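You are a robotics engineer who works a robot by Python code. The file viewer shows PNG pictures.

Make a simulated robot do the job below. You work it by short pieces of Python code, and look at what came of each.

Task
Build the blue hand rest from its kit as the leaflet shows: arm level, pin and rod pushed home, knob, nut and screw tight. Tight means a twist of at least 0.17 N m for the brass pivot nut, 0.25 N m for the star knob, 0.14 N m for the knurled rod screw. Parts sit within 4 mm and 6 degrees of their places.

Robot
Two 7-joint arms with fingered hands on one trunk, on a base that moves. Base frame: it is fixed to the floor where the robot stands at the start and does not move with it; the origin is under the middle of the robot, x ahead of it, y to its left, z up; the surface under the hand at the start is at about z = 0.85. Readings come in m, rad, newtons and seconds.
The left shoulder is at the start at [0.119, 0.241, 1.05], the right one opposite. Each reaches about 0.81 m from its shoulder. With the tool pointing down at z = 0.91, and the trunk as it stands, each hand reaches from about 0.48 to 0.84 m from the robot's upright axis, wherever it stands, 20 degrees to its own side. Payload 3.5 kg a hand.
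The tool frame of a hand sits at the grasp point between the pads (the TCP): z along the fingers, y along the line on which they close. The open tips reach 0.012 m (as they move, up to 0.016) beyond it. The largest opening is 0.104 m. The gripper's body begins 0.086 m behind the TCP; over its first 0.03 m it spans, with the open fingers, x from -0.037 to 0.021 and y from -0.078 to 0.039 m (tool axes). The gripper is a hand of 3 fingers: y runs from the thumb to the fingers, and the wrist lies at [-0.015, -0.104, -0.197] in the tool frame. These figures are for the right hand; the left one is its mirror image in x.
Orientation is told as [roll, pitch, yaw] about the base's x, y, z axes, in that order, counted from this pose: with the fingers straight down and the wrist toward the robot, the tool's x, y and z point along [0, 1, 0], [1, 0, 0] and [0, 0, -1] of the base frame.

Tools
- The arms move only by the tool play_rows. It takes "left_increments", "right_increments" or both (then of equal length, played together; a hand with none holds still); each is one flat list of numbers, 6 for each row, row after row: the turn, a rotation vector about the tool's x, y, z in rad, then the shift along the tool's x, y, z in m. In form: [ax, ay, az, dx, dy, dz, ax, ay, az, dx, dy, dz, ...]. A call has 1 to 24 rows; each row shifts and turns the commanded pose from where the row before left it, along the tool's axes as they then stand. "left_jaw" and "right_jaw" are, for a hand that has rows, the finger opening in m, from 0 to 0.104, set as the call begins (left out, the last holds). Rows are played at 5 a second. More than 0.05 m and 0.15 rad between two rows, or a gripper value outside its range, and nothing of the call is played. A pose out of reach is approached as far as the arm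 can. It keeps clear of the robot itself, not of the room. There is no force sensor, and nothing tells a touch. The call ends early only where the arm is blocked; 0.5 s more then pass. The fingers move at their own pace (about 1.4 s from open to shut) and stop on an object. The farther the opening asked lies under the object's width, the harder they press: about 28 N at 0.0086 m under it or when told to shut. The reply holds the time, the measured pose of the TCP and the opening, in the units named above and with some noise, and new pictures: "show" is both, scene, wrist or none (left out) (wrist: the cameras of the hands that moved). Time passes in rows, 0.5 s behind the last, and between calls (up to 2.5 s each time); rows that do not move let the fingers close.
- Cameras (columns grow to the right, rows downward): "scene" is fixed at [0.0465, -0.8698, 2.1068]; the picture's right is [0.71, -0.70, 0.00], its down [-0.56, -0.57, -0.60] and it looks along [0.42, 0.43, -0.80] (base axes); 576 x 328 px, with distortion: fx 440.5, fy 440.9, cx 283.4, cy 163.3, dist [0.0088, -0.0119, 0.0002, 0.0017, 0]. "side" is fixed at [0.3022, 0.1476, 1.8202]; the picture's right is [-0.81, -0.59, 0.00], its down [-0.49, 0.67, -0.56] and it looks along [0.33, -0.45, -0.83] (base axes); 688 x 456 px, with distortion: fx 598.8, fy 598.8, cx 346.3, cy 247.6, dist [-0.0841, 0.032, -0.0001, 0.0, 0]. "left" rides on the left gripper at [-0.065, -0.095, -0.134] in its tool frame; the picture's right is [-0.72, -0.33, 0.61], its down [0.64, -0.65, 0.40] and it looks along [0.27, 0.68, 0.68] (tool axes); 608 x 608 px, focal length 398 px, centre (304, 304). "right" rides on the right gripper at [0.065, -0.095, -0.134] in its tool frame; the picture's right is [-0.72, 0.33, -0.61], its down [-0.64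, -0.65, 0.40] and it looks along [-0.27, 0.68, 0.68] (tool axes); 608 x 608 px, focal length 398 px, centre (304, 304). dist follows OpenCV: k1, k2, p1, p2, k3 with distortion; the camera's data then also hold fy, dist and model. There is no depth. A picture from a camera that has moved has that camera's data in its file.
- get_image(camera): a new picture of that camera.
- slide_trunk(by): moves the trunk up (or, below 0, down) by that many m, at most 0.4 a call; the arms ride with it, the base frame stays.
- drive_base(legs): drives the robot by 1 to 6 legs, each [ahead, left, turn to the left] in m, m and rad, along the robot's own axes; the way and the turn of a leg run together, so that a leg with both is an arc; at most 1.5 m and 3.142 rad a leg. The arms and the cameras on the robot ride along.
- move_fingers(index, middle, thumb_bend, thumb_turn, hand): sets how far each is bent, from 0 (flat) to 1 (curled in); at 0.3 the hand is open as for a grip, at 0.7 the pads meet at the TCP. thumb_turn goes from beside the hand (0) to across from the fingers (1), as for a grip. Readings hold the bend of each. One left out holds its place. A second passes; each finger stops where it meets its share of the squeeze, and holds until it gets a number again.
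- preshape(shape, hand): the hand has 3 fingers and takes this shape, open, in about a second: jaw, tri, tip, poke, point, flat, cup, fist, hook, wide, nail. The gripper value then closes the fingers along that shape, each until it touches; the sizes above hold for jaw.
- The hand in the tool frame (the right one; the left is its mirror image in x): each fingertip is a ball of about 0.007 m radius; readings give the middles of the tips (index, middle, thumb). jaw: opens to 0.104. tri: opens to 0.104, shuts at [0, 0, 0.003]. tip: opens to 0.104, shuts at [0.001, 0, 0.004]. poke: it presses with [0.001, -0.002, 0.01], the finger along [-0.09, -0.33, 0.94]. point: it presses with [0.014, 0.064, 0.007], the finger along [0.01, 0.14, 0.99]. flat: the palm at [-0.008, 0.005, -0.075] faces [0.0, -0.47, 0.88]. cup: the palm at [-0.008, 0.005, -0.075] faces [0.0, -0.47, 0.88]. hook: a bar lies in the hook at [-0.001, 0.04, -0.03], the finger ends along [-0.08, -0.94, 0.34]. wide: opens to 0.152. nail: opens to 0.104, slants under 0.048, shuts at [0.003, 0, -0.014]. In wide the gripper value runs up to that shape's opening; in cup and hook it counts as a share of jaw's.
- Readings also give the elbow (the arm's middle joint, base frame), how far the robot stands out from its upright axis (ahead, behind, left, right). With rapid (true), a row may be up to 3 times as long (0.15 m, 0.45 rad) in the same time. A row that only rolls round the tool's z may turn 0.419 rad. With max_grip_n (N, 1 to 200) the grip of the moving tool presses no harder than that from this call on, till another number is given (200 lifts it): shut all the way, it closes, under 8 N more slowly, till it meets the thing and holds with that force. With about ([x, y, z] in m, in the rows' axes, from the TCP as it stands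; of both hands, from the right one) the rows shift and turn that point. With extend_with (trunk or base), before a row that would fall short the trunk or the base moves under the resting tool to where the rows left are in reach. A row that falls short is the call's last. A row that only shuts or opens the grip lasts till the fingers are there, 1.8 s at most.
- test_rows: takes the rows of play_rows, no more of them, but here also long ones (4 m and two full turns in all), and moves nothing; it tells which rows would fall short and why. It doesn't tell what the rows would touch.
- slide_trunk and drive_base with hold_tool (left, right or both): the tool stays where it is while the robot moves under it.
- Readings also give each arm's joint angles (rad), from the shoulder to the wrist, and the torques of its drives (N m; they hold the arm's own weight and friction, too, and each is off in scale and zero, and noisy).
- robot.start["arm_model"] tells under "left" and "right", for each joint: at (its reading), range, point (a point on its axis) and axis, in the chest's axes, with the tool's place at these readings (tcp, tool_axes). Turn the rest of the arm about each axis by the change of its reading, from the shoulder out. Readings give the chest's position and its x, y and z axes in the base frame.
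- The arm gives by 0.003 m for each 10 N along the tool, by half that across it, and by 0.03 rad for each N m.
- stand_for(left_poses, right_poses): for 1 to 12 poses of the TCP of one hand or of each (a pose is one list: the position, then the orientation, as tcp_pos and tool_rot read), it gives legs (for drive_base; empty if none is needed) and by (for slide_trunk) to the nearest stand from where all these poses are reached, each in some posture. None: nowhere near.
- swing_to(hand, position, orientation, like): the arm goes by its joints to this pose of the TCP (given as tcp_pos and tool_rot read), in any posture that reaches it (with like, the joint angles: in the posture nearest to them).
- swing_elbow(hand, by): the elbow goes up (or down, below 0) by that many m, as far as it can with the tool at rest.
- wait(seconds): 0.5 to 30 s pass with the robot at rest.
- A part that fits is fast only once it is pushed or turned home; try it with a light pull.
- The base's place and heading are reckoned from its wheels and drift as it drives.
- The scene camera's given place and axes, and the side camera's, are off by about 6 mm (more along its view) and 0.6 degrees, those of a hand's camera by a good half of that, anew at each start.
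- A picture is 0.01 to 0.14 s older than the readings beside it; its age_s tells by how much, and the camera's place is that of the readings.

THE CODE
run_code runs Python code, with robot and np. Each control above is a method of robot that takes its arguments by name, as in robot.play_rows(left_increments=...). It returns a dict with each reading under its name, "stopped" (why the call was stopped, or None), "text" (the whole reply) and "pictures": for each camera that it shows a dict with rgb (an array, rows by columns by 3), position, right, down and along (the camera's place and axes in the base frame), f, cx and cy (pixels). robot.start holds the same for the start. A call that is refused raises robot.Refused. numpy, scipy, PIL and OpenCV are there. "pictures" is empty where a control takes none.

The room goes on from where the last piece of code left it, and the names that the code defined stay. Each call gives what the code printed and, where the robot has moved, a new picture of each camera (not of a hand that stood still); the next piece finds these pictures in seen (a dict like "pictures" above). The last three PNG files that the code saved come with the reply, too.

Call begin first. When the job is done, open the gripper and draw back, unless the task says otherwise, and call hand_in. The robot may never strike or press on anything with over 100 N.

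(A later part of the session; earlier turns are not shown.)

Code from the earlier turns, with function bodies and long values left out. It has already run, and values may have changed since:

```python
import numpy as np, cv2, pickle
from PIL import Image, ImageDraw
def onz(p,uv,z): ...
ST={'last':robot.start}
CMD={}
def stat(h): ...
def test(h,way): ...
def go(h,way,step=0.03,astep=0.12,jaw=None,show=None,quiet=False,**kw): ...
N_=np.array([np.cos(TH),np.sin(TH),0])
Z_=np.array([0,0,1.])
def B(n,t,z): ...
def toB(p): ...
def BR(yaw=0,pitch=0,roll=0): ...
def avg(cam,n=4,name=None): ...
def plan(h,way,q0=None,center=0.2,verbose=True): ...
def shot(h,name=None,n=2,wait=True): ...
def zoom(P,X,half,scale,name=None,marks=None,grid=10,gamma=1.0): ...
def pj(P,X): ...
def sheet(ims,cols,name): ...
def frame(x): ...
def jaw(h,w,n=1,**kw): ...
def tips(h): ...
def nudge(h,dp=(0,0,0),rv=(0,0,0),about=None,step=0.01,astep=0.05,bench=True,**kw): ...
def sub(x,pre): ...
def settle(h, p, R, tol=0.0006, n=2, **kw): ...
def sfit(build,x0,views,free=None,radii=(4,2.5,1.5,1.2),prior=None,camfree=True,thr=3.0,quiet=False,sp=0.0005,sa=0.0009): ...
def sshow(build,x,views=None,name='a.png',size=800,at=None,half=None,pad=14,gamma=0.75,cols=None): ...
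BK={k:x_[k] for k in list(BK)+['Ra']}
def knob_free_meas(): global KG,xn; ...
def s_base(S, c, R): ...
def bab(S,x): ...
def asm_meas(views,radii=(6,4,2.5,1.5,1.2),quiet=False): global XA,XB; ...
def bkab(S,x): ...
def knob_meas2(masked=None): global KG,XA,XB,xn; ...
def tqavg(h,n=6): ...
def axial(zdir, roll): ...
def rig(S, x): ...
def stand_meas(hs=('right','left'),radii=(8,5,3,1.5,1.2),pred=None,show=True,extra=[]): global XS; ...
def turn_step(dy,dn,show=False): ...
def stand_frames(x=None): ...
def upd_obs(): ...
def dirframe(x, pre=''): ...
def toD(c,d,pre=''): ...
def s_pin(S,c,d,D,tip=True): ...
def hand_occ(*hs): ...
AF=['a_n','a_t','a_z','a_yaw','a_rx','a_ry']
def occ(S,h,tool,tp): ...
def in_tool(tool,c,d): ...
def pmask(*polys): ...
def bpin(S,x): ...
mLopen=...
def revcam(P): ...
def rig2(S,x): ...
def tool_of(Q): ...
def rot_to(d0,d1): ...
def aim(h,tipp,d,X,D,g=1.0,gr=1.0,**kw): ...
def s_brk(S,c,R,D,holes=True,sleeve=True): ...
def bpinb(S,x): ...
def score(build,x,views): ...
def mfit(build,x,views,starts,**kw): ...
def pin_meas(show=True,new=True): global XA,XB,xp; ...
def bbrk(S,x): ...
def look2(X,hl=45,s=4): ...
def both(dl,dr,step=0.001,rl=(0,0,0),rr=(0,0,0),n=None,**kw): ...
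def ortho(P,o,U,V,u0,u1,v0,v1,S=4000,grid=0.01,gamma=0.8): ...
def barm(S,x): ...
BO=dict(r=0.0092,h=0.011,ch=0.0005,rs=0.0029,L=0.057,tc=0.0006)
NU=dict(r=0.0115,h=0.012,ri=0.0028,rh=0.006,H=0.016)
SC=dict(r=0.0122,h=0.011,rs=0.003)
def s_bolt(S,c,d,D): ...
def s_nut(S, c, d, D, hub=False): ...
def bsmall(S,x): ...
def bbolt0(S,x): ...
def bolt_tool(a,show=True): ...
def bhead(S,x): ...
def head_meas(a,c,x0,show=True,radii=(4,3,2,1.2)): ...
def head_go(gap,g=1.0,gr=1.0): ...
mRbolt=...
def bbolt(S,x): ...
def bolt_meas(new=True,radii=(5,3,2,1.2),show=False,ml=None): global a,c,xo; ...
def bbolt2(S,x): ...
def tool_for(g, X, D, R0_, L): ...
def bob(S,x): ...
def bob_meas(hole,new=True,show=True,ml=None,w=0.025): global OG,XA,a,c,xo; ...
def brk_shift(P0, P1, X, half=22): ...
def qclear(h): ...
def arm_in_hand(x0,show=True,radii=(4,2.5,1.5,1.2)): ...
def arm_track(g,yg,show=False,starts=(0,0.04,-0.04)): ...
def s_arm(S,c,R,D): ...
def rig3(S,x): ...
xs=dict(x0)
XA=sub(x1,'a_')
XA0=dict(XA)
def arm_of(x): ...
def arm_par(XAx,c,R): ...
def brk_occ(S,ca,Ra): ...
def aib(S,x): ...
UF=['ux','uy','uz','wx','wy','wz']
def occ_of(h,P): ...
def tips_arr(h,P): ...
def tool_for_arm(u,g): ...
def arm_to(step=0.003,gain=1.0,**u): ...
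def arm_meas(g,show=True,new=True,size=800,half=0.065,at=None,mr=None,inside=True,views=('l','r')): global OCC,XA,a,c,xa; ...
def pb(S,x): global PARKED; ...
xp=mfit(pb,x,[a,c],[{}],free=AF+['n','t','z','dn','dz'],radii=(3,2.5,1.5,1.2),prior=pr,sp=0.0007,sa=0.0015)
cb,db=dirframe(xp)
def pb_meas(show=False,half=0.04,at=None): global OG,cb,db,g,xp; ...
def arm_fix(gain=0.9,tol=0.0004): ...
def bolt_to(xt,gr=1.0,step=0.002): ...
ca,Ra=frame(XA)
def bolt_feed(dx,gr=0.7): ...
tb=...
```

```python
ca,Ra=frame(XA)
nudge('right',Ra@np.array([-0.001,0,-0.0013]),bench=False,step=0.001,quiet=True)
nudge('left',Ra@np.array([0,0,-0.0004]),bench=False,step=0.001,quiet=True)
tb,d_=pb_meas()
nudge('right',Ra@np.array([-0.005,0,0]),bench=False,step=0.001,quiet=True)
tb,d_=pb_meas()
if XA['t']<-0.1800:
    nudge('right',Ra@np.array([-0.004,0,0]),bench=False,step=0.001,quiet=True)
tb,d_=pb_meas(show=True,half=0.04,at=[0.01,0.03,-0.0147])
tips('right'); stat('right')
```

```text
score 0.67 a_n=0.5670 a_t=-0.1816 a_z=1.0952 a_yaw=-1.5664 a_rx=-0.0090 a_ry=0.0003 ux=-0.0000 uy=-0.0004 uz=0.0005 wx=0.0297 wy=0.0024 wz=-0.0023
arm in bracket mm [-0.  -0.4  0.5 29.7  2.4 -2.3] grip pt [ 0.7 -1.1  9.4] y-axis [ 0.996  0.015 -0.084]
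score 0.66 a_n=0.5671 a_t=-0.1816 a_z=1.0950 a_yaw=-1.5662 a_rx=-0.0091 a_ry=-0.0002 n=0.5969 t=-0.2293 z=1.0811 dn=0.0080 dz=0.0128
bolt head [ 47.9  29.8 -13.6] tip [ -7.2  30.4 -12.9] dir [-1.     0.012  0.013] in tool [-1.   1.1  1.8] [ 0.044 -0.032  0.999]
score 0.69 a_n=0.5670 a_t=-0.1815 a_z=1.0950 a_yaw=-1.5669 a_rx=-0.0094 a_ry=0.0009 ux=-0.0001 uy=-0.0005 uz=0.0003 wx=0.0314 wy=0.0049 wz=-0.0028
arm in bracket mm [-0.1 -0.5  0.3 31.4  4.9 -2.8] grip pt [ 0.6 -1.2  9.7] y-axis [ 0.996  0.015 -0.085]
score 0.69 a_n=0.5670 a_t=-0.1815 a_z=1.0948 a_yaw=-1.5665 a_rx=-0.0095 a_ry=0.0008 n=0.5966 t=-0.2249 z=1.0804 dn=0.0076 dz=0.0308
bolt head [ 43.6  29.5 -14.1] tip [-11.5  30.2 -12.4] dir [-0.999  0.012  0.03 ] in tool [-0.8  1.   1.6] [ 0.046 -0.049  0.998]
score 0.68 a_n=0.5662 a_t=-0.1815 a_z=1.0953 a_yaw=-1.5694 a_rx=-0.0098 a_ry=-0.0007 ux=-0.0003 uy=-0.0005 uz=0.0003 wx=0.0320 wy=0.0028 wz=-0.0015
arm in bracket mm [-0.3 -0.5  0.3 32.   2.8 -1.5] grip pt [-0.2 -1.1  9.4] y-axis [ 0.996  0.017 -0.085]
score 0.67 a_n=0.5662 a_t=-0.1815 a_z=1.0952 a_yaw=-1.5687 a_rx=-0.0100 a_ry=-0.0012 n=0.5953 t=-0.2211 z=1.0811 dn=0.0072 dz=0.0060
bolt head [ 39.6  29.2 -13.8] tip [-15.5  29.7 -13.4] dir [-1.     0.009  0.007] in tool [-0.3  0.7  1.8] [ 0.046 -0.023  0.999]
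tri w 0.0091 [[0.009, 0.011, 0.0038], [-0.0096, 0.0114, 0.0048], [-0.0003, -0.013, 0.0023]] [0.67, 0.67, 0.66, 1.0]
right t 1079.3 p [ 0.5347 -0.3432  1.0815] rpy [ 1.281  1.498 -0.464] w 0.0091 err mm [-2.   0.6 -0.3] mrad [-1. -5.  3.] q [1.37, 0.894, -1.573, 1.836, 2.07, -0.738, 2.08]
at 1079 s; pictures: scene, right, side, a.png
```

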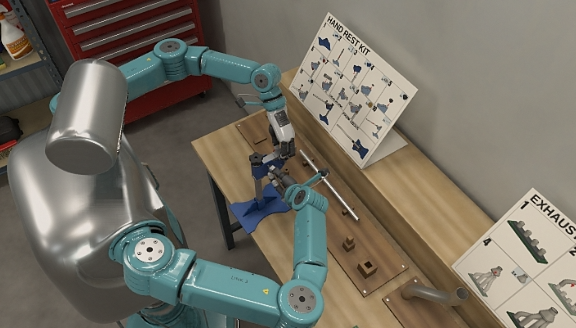

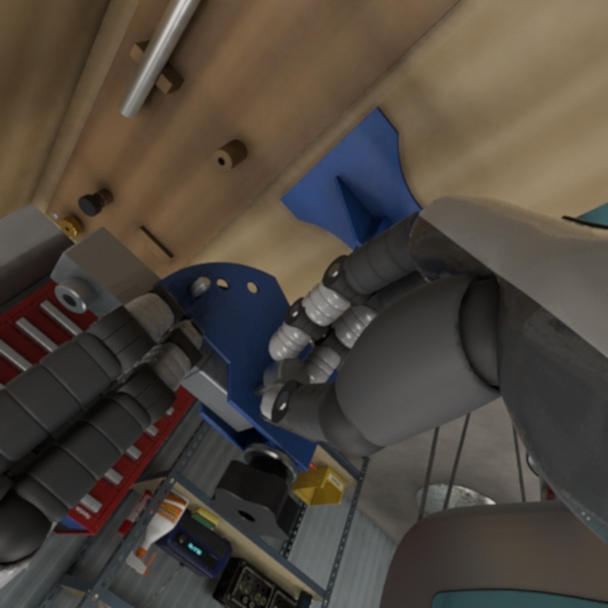

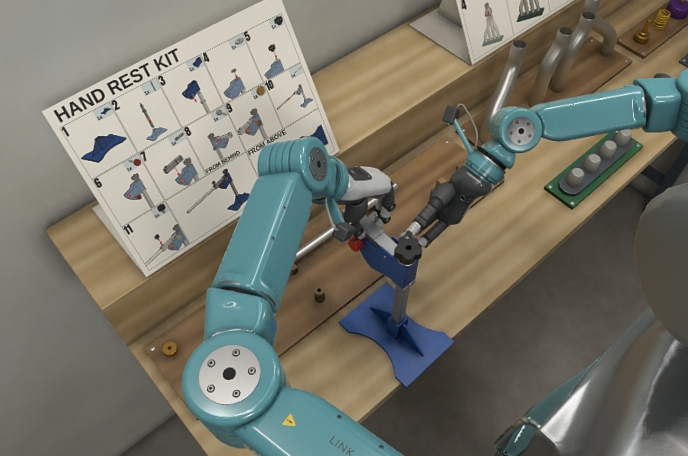

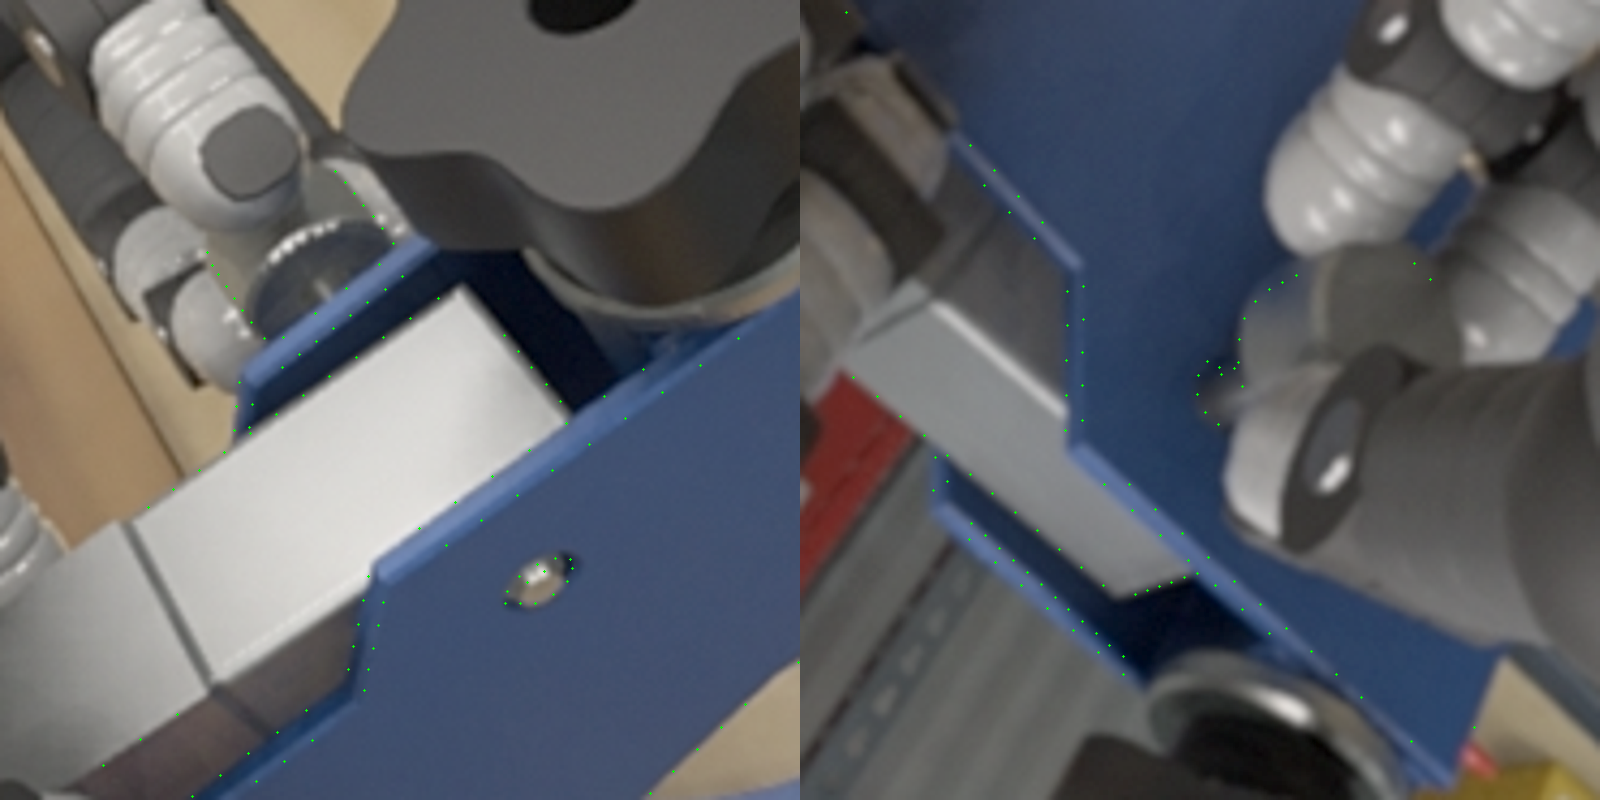

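```python
nudge('right',Ra@np.array([-0.007,0.0004,-0.0003]),bench=False,step=0.001,quiet=True)
tb,d_=pb_meas()
rem=tb[0]+BO['L']-(BK['w']+BO['h'])
print('remaining',rem)
if XA['t']<-0.1800:
    nudge('right',Ra@np.array([-(rem-0.0005),0,0]),bench=False,step=0.001,quiet=True)
tb,d_=pb_meas(show=True,half=0.04,at=[0.0,0.03,-0.0147])
tips('right'); stat('right')
```

```text
score 0.66 a_n=0.5662 a_t=-0.1823 a_z=1.0955 a_yaw=-1.5689 a_rx=-0.0097 a_ry=-0.0005 ux=-0.0003 uy=-0.0005 uz=0.0002 wx=0.0340 wy=0.0032 wz=-0.0019
arm in bracket mm [-0.3 -0.5  0.2 34.   3.2 -1.9] grip pt [-0.2 -0.4  9.2] y-axis [ 0.996  0.017 -0.087]
score 0.68 a_n=0.5662 a_t=-0.1823 a_z=1.0954 a_yaw=-1.5687 a_rx=-0.0097 a_ry=-0.0005 n=0.5964 t=-0.2148 z=1.0811 dn=-0.0054 dz=0.0297
bolt head [ 32.6  30.3 -14. ] tip [-22.4  30.1 -12.3] dir [-1.    -0.004  0.03 ] in tool [0.3 1.4 1.5] [ 0.035 -0.047  0.998]
remaining 0.006096404307205108
score 0.65 a_n=0.5668 a_t=-0.1816 a_z=1.0952 a_yaw=-1.5703 a_rx=-0.0107 a_ry=-0.0016 ux=-0.0002 uy=-0.0006 uz=0.0001 wx=0.0382 wy=0.0047 wz=-0.0016
arm in bracket mm [-0.2 -0.6  0.1 38.2  4.7 -1.6] grip pt [ 0.3 -0.8  9.6] y-axis [ 0.996  0.018 -0.09 ]
score 0.68 a_n=0.5669 a_t=-0.1816 a_z=1.0951 a_yaw=-1.5702 a_rx=-0.0107 a_ry=-0.0020 n=0.5972 t=-0.2094 z=1.0796 dn=-0.0109 dz=0.0606
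bolt head [ 27.7  30.4 -15.2] tip [-27.2  29.8 -11.8] dir [-0.998 -0.011  0.062] in tool [-0.4  1.6  1.1] [ 0.031 -0.08   0.996]
tri w 0.0084 [[0.0078, 0.0107, 0.005], [-0.0085, 0.0115, 0.005], [-0.0003, -0.013, 0.0023]] [0.67, 0.67, 0.66, 1.0]
right t 1083.9 p [ 0.5381 -0.3313  1.0807] rpy [ 1.288  1.497 -0.459] w 0.0084 err mm [-1.7  0.3 -0.8] mrad [-1. -6.  1.] q [1.375, 0.86, -1.581, 1.834, 2.046, -0.721, 2.117]
at 1084 s; pictures: scene, right, side, a.png
```

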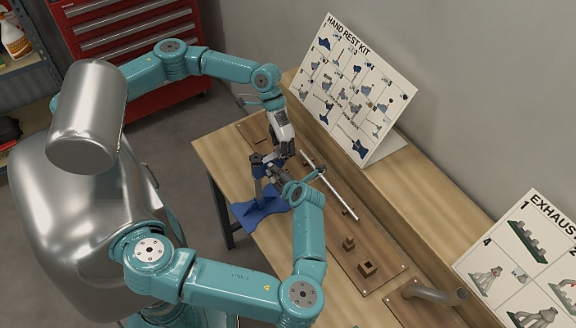

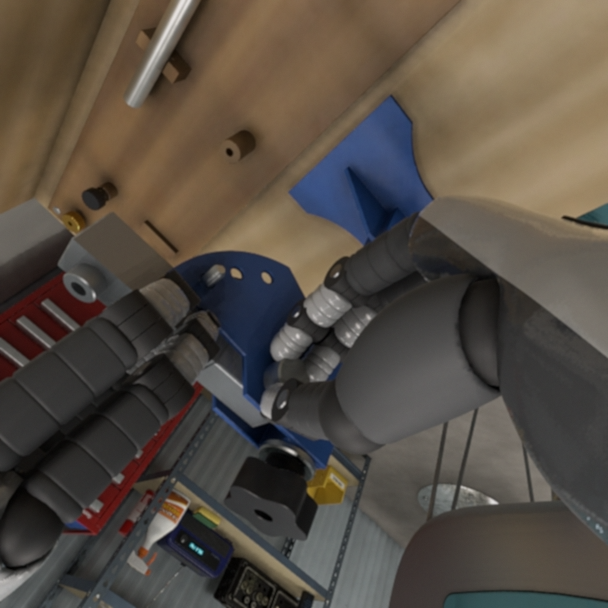

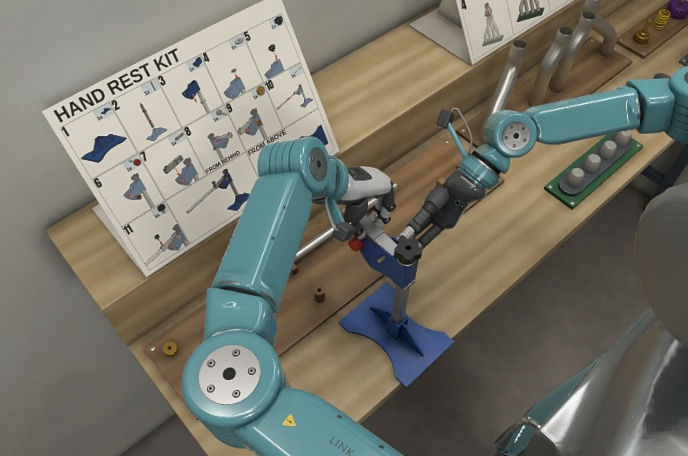

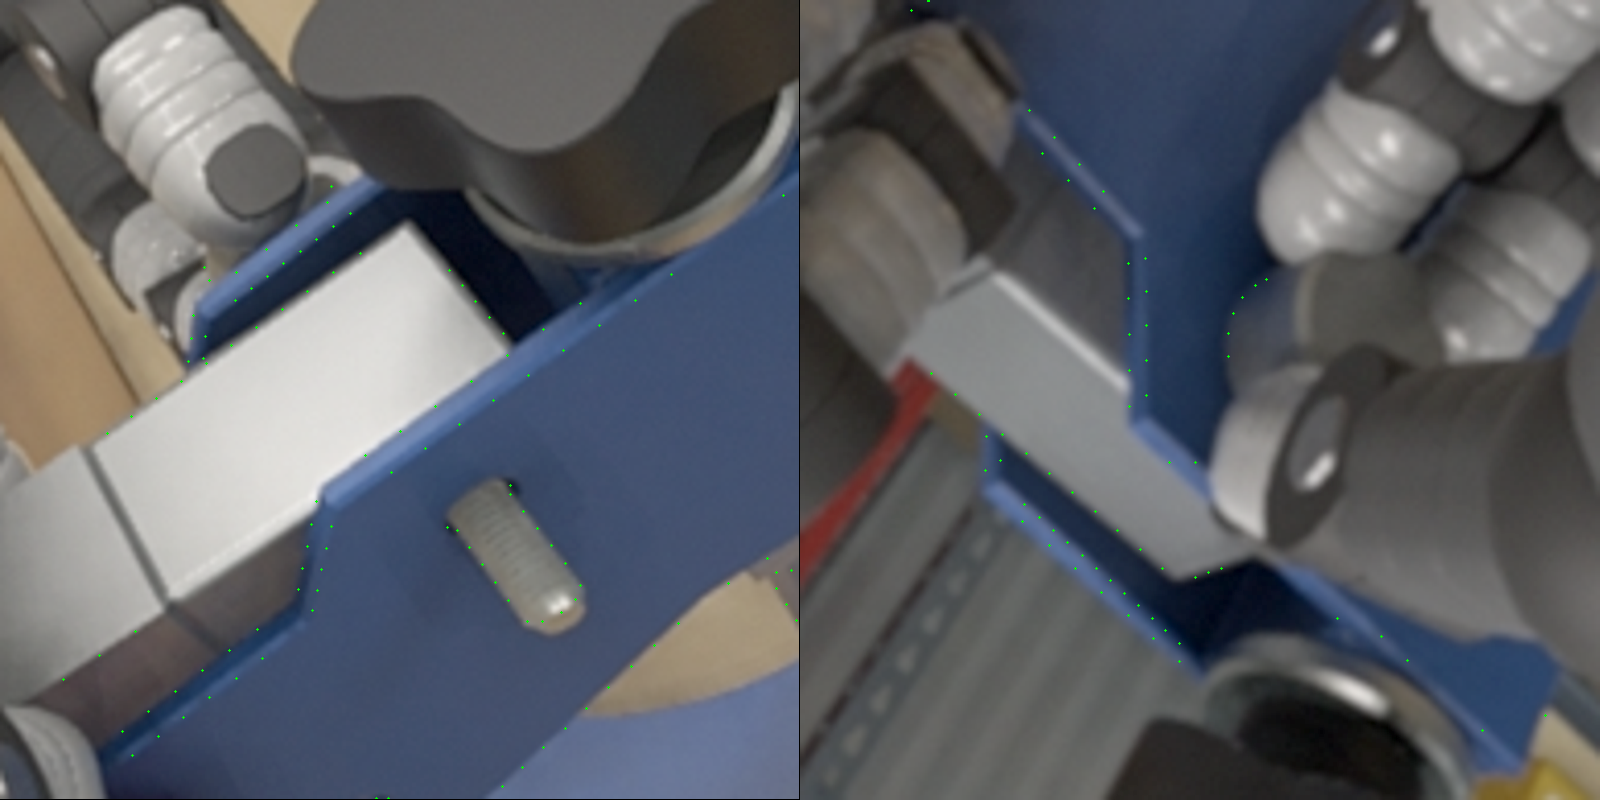

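```python
jaw('left',0.021,3)
jaw('left',0.030,2)
tips('left')
nudge('left',(0,0,0.03),step=0.005)
CMD['left']=shot('left')['tool']
a=shot('left','al'); c=shot('right','ar',wait=False)
a['mask']=mLopen; c['mask']=mRbolt
OCC=[('left',a['tool'],np.array(a['read']['left_fingertips']))]
x=dict(xa); x.update(ux=0,uy=0,uz=0,wx=0,wy=0,wz=0)
pr={'a_z':0.0007,'a_n':0.0015,'a_t':0.002,'a_rx':0.006,'a_ry':0.008,'a_yaw':0.015}
pr={k:(XA0[k[2:]],v) for k,v in pr.items()}; pr.update(ux=(0,0.0001),wz=(0,0.002),wy=(0,0.004))
xa=mfit(aib,x,[a,c],[{},{'wx':0.02}],free=AF+UF,radii=(4,2.5,1.5,1.2),prior=pr,sp=0.0007,sa=0.0015)
XA=sub(xa,'a_'); ca,Ra=frame(XA)
sshow(aib,xa,None,'a.png',size=800,at=ca+Ra@np.array([0,0.07,-0.015]),half=0.075)
```

```text
tri w 0.0294 [[-0.0089, 0.0222, 0.0041], [0.0085, 0.0217, 0.0039], [0.0, -0.0242, 0.0027]] [0.59, 0.58, 0.59, 1.0]
left t 1087.2 p [ 0.5935 -0.3137  1.121 ] rpy [-0.064 -0.012 -1.767] w 0.0294 err mm [-1.6  1.8  1.1] mrad [ 0. -3.  4.] q [1.62, 0.325, -1.47, 1.307, 1.951, -1.141, -0.625]
score 0.63 a_n=0.5667 a_t=-0.1813 a_z=1.0952 a_yaw=-1.5686 a_rx=-0.0085 a_ry=0.0006 ux=-0.0001 uy=-0.0006 uz=-0.0002 wx=-0.0051 wy=0.0047 wz=-0.0046
at 1088 s; pictures: scene, left, side, a.png
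```

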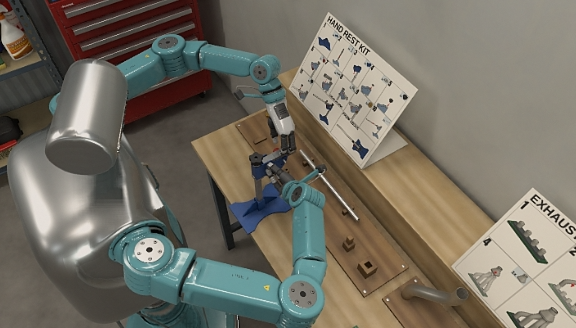

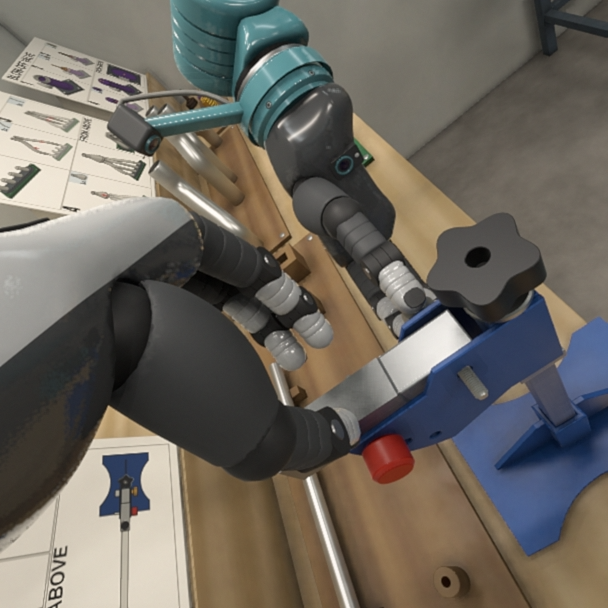

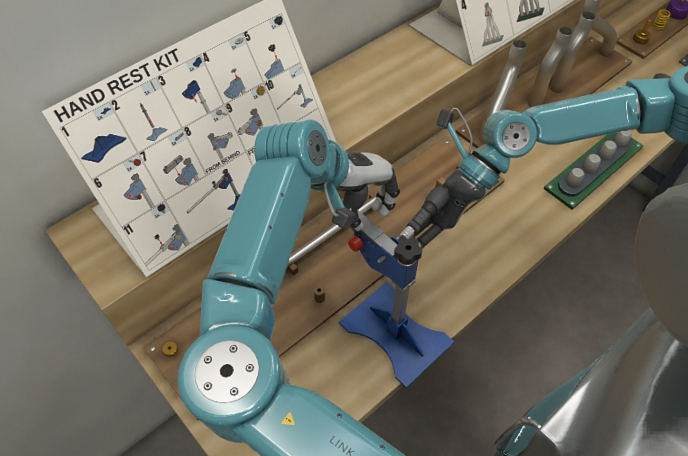

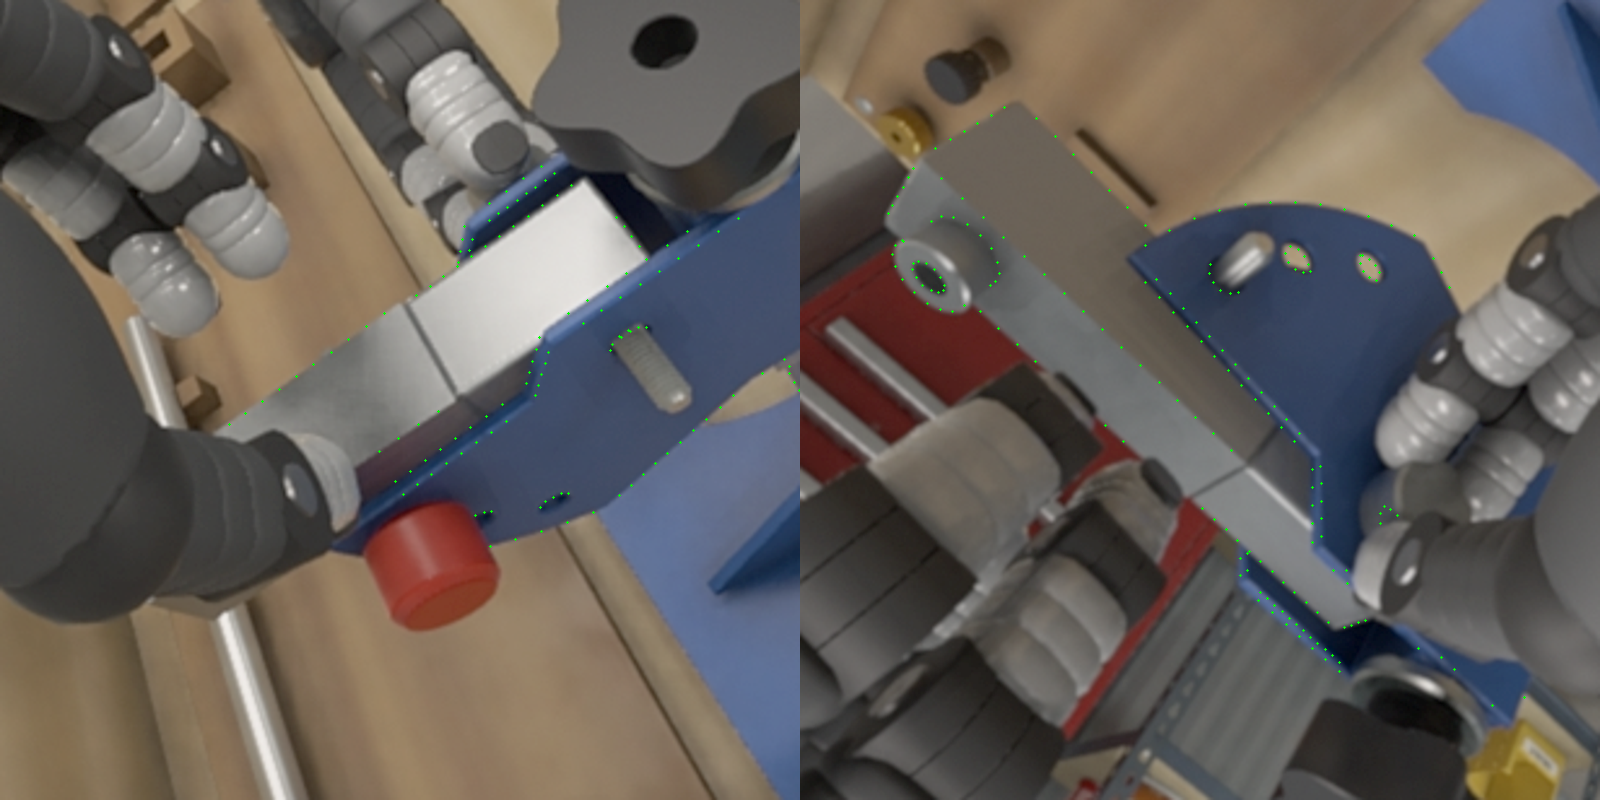

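```python
XA0=dict(XA)
pn=B(0.805,0.136,0.8765)
Rn=BR(-1.45)
way=[(CMD['left'][0]+Z_*0.02,CMD['left'][1]),(B(0.66,-0.02,1.13),BR(-1.5,-0.1)),(B(0.74,0.10,1.02),Rn)]
way2=[(pn+Z_*0.05,Rn),(pn,Rn)]
plan('left',way+way2)
print(test('left',way+way2))
print(xs if 'xs' in globals() else None)
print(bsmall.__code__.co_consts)
```

```text
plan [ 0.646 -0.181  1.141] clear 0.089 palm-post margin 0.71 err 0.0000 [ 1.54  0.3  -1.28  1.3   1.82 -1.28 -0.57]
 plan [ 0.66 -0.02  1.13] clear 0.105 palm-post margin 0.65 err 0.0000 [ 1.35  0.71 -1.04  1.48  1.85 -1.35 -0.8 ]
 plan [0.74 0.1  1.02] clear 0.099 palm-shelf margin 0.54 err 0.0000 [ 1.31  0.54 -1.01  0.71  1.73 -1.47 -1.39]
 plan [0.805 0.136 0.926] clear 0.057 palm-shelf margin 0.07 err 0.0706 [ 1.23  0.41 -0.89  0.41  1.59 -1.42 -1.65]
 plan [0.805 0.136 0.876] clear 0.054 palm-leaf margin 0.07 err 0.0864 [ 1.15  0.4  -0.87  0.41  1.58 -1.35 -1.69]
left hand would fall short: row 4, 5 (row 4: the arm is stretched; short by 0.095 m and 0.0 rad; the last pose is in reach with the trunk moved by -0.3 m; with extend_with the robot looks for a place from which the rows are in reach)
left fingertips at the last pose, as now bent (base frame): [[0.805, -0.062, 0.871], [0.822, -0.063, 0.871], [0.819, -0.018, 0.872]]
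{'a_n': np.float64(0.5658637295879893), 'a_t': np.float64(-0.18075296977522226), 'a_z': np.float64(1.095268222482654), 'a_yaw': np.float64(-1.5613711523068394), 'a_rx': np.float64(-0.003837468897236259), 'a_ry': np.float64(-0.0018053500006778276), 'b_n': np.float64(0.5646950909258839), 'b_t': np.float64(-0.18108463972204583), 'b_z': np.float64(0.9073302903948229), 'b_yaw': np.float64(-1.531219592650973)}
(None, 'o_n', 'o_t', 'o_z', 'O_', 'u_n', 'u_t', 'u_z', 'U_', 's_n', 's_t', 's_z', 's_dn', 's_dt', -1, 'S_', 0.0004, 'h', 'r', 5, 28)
at 1088 s; pictures: scene, side
```

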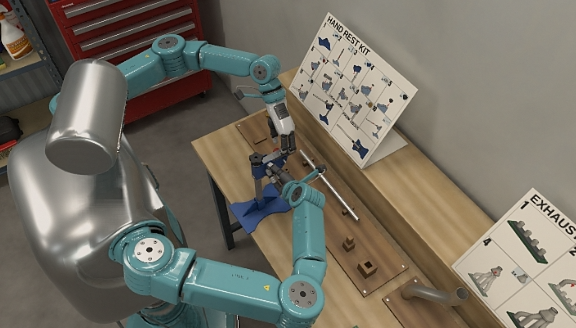

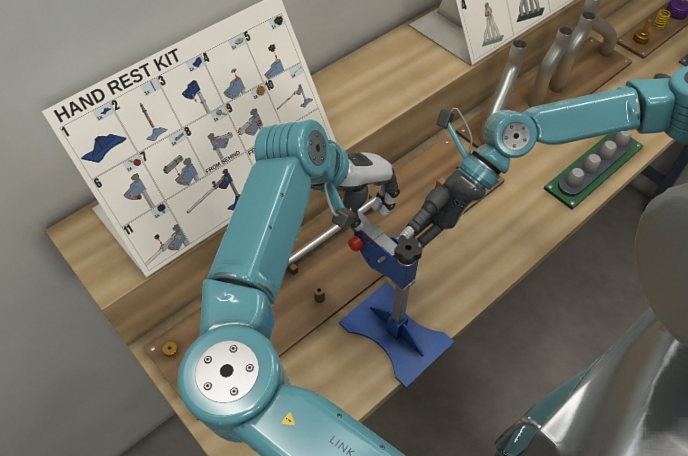

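```python
for yaw in (0.6,0.3,0,-0.3,-0.6,-0.9):
    for pit in (0,-0.1):
        Rn=BR(yaw,pit)
        r=plan('left',[(B(0.66,-0.02,1.13),BR(-1.0,-0.1)),(B(0.72,0.10,1.02),Rn),(pn+Z_*0.05,Rn),(pn,Rn)],verbose=False)
        print(yaw,pit,[(round(float(q[0][0]),3),q[0][1],round(float(q[1]),2),round(float(q[2]),4)) for q in r[2:]])
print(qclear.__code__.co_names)
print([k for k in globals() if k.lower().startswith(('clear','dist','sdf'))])
print(ST['last'].keys())
for k in ('chest_pos','chest','base','trunk','stands_out'):
    for kk in ST['last']:
        if k in kk: print(kk,ST['last'][kk])
```

```text
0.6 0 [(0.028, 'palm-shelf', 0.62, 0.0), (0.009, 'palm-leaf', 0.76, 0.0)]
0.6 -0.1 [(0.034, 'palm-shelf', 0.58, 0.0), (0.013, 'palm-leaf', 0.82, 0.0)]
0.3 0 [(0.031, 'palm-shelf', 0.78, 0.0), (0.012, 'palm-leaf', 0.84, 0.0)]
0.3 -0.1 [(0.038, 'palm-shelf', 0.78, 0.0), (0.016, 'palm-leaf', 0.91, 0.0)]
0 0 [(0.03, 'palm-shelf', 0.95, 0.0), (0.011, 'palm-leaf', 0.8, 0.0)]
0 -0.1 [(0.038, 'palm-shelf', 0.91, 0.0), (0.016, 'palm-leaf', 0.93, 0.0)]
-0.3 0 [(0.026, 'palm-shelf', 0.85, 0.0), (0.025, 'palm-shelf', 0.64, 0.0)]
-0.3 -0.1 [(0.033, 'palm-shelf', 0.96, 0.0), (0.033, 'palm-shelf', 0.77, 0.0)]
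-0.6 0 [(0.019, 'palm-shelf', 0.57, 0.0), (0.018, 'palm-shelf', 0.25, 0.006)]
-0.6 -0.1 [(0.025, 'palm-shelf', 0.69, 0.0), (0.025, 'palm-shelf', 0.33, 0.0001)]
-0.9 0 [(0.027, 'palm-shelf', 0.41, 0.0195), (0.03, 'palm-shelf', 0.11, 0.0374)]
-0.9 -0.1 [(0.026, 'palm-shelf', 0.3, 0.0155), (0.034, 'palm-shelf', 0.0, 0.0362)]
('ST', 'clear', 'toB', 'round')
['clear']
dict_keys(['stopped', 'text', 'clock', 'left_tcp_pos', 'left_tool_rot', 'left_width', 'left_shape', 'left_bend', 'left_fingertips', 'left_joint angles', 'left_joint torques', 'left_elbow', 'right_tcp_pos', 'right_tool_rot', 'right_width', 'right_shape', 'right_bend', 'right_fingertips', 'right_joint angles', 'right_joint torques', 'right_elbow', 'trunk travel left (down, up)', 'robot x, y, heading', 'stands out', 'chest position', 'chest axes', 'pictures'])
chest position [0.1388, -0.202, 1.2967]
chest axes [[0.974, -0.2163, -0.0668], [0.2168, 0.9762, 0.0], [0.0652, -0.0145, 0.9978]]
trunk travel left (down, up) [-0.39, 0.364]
at 1088 s; pictures: none, as the robot has not moved
```

```python
Rn=BR(-0.3)
way=[(CMD['left'][0]+Z_*0.02,CMD['left'][1]),(B(0.66,-0.02,1.13),BR(-1.2,-0.1)),(B(0.70,0.10,1.02),BR(-0.3,-0.15))]
go('left',way,step=0.025,astep=0.1,jaw=0.036)
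N1=shot('left','N1')
go('left',[(B(0.765,0.125,0.93),Rn)],step=0.015)
N2=shot('left','N2')
sheet([Image.fromarray(N1['rgb'].astype(np.uint8)),Image.fromarray(N2['rgb'].astype(np.uint8))],2,'a.png')
print(pj(N1,pn),pj(N2,pn)); tips('left')
```

```text
left t 1092.2 p [ 0.7059 -0.0519  1.0186] rpy [-0.011 -0.149 -0.515] w 0.0346 err mm [ 0.6 -1.7 -1.4] mrad [-9.  6. -4.] q [1.442, 1.079, -1.63, 1.834, 0.895, -0.703, 0.766]
left t 1094.8 p [ 0.7735 -0.044   0.9279] rpy [-0.008 -0.002 -0.513] w 0.0346 err mm [-0.6 -4.5 -2.1] mrad [-8.  2. -0.] q [1.354, 0.773, -1.676, 1.216, 1.295, -0.585, 0.298]
[336.4537 414.7098] [314.934  387.3931]
tri w 0.0346 [[-0.009, 0.0254, 0.0035], [0.0078, 0.025, 0.0042], [-0.0002, -0.0259, 0.0032]] [0.56, 0.56, 0.58, 1.0]
at 1095 s; pictures: scene, left, side, a.png
```

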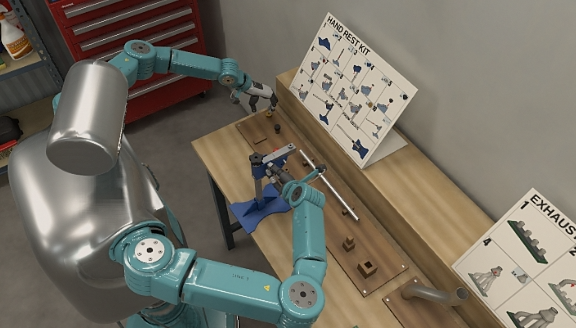

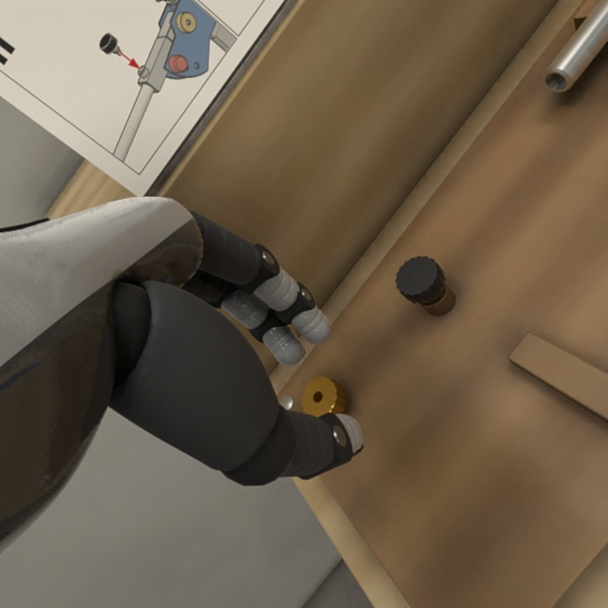

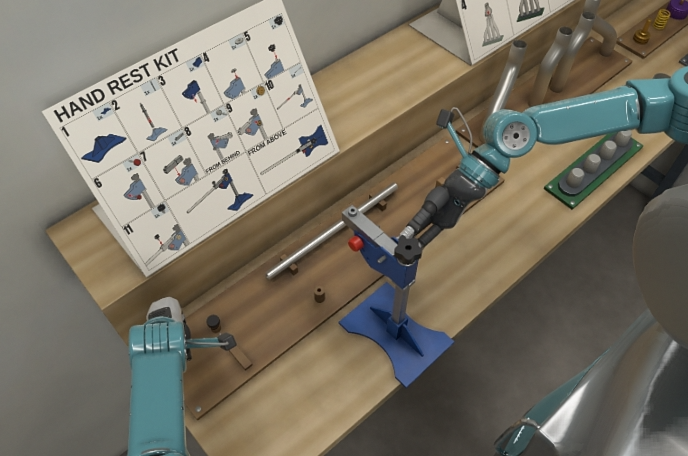

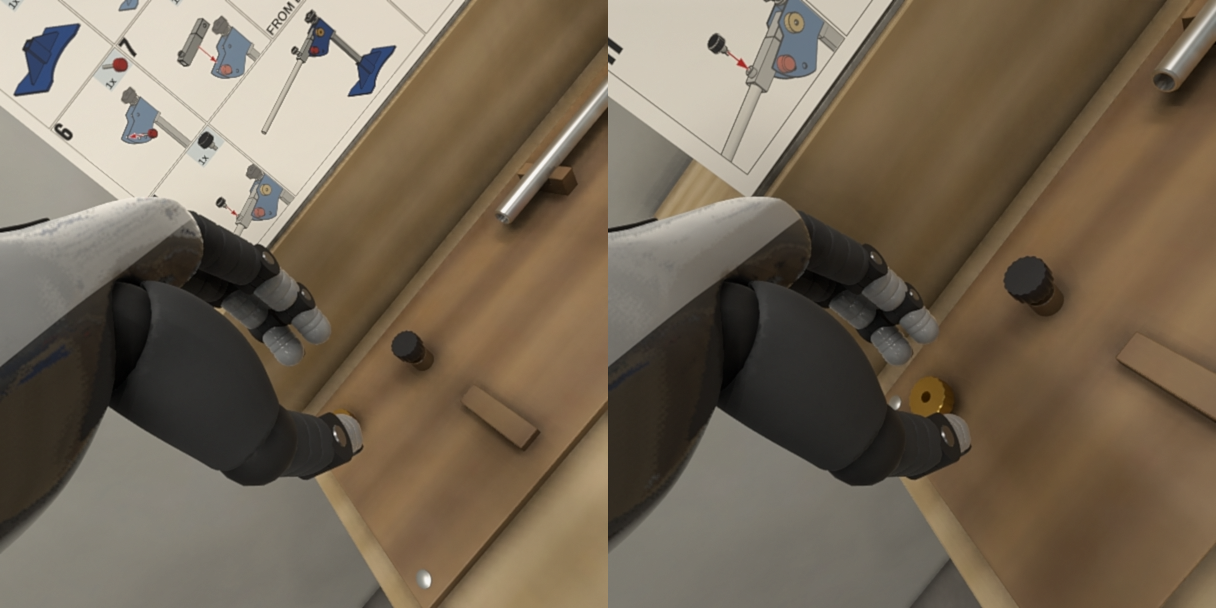

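```python
N1['mask']=mLopen; N2['mask']=mLopen
N3=shot('right','N3'); N3['mask']=mRbolt
for P,uvs in ((N2,[(557,0),(440,163),(335,308)]),(N1,[(590,85),(450,240),(330,385)])):
    print([toB(onz(P,uv,0.850)).round(4) for uv in uvs])
print('top edge',[toB(onz(N2,uv,0.987)).round(4) for uv in [(306,0),(240,95),(168,197)]])
print('nut',toB(onz(N2,(318,397),0.8765)),'screw',toB(onz(N2,(417,275),0.8928)),toB(onz(N1,(405,345),0.8928)))
def bn(S,x):
    for o in OCC: occ(S,*o)
    s_nut(S,B(x['u_n'],x['u_t'],x['u_z']),-Z_,NU)
    c_=B(x['s_n'],x['s_t'],x['s_z'])
    S.cyl(c_-Z_*0.0004,c_-Z_*SC['h'],SC['r'],5,28)
OCC=[('left',N2['tool'],np.array(N2['read']['left_fingertips']))]
u=toB(onz(N2,(318,397),0.8765)); s=toB(onz(N2,(417,275),0.8928))
xn=dict(u_n=u[0],u_t=u[1],u_z=0.8765,s_n=s[0],s_t=s[1],s_z=0.8928)
xn=sfit(bn,xn,[N1,N2,N3],radii=(4,2.5,1.5,1.2),prior={'u_z':(0.8765,0.0007),'s_z':(0.8928,0.0007)})
sshow(bn,xn,None,'a.png',size=600)
```

```text
[array([ 0.8628, -0.1706,  0.85  ]), array([ 0.8585, -0.0332,  0.85  ]), array([0.8553, 0.0927, 0.85  ])]
[array([ 0.8396, -0.2445,  0.85  ]), array([ 0.8552, -0.056 ,  0.85  ]), array([0.8591, 0.1282, 0.85  ])]
top edge [array([ 0.8644, -0.0193,  0.987 ]), array([0.8625, 0.0362, 0.987 ]), array([0.8616, 0.097 , 0.987 ])]
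nut [0.799  0.1385 0.8765] screw [0.7834 0.0536 0.8928] [0.7808 0.0558 0.8928]
fit u_n=0.7998(0.5) u_t=0.1392(0.4) u_z=0.8761(0.4) s_n=0.7843(0.4) s_t=0.0543(0.4) s_z=0.8924(0.3) | used [42, 66, 74] of [72, 82, 88] rms 0.23
at 1096 s; pictures: scene, side, a.png
```

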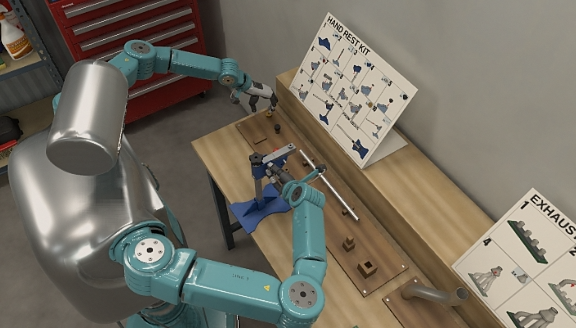

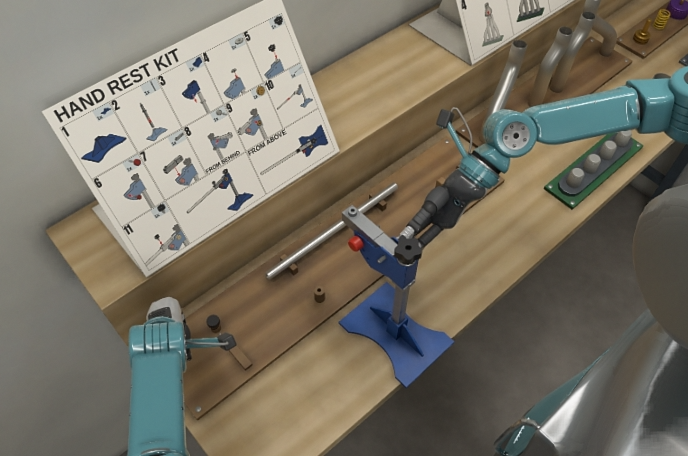

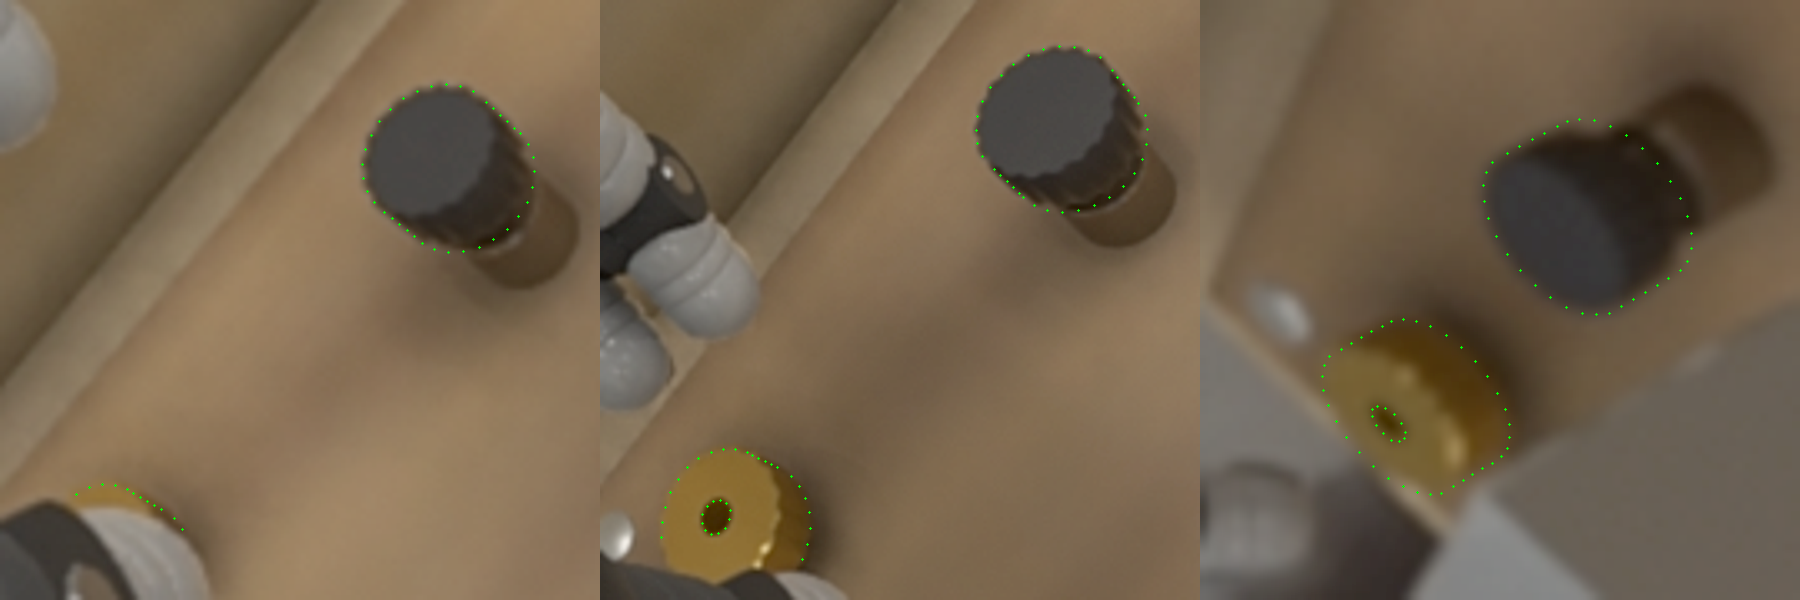

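```python
pn=B(xn['u_n'],xn['u_t'],xn['u_z'])
Rn=BR(-0.25,-0.04)
NG=np.array([0,0.0008,-0.0017])   # nut's top centre in tool
pg=pn-Rn@NG
jaw('left',0.033,1)
go('left',[(pg+Z_*0.025-N_*0.008,Rn)],step=0.008)
settle('left',pg+Z_*0.018-N_*0.002,Rn)
N4=shot('left','N4'); N4['mask']=mLopen
S4=avg('scene',4)
OCC=[('left',N4['tool'],np.array(N4['read']['left_fingertips']))]
xn2=sfit(bn,xn,[N4],free=('u_n','u_t','s_n','s_t'),camfree=False,radii=(4,2.5,1.5,1.2))
print(tqavg('left')); stat('left')
sshow(bn,xn2,None,'a.png',size=700)
zoom(S4,pn+Z_*0.04,30,12,'b.png')
```

```text
left t 1097.8 p [ 0.8028 -0.0343  0.8974] rpy [-0.012 -0.038 -0.465] w 0.034 err mm [ 0.1 -3.3 -1.9] mrad [-10.   7.  -2.] q [1.279, 0.67, -1.658, 0.974, 1.412, -0.476, 0.155]
settled [ 0.5 -1.2 -0.7] [-3.1  5.   1. ]
fit u_n=0.8000(0.1) u_t=0.1386(0.1) s_n=0.7843(0.1) s_t=0.0542(0.1) | used [66] of [79] rms 0.26
(array([13.9183,  1.5283,  4.7067,  0.27  ,  0.0467,  0.5933, -0.08  ]), array([0.1056, 0.1295, 0.1183, 0.1534, 0.0354, 0.0197, 0.0183]))
left t 1103.9 p [ 0.8089 -0.0337  0.8916] rpy [ 0.004 -0.043 -0.464] w 0.034 err mm [-0.1 -5.  -1.8] mrad [-5. -3. -2.] q [1.265, 0.641, -1.648, 0.913, 1.435, -0.464, 0.106]
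at 1104 s; pictures: scene, left, side, a.png, b.png
```

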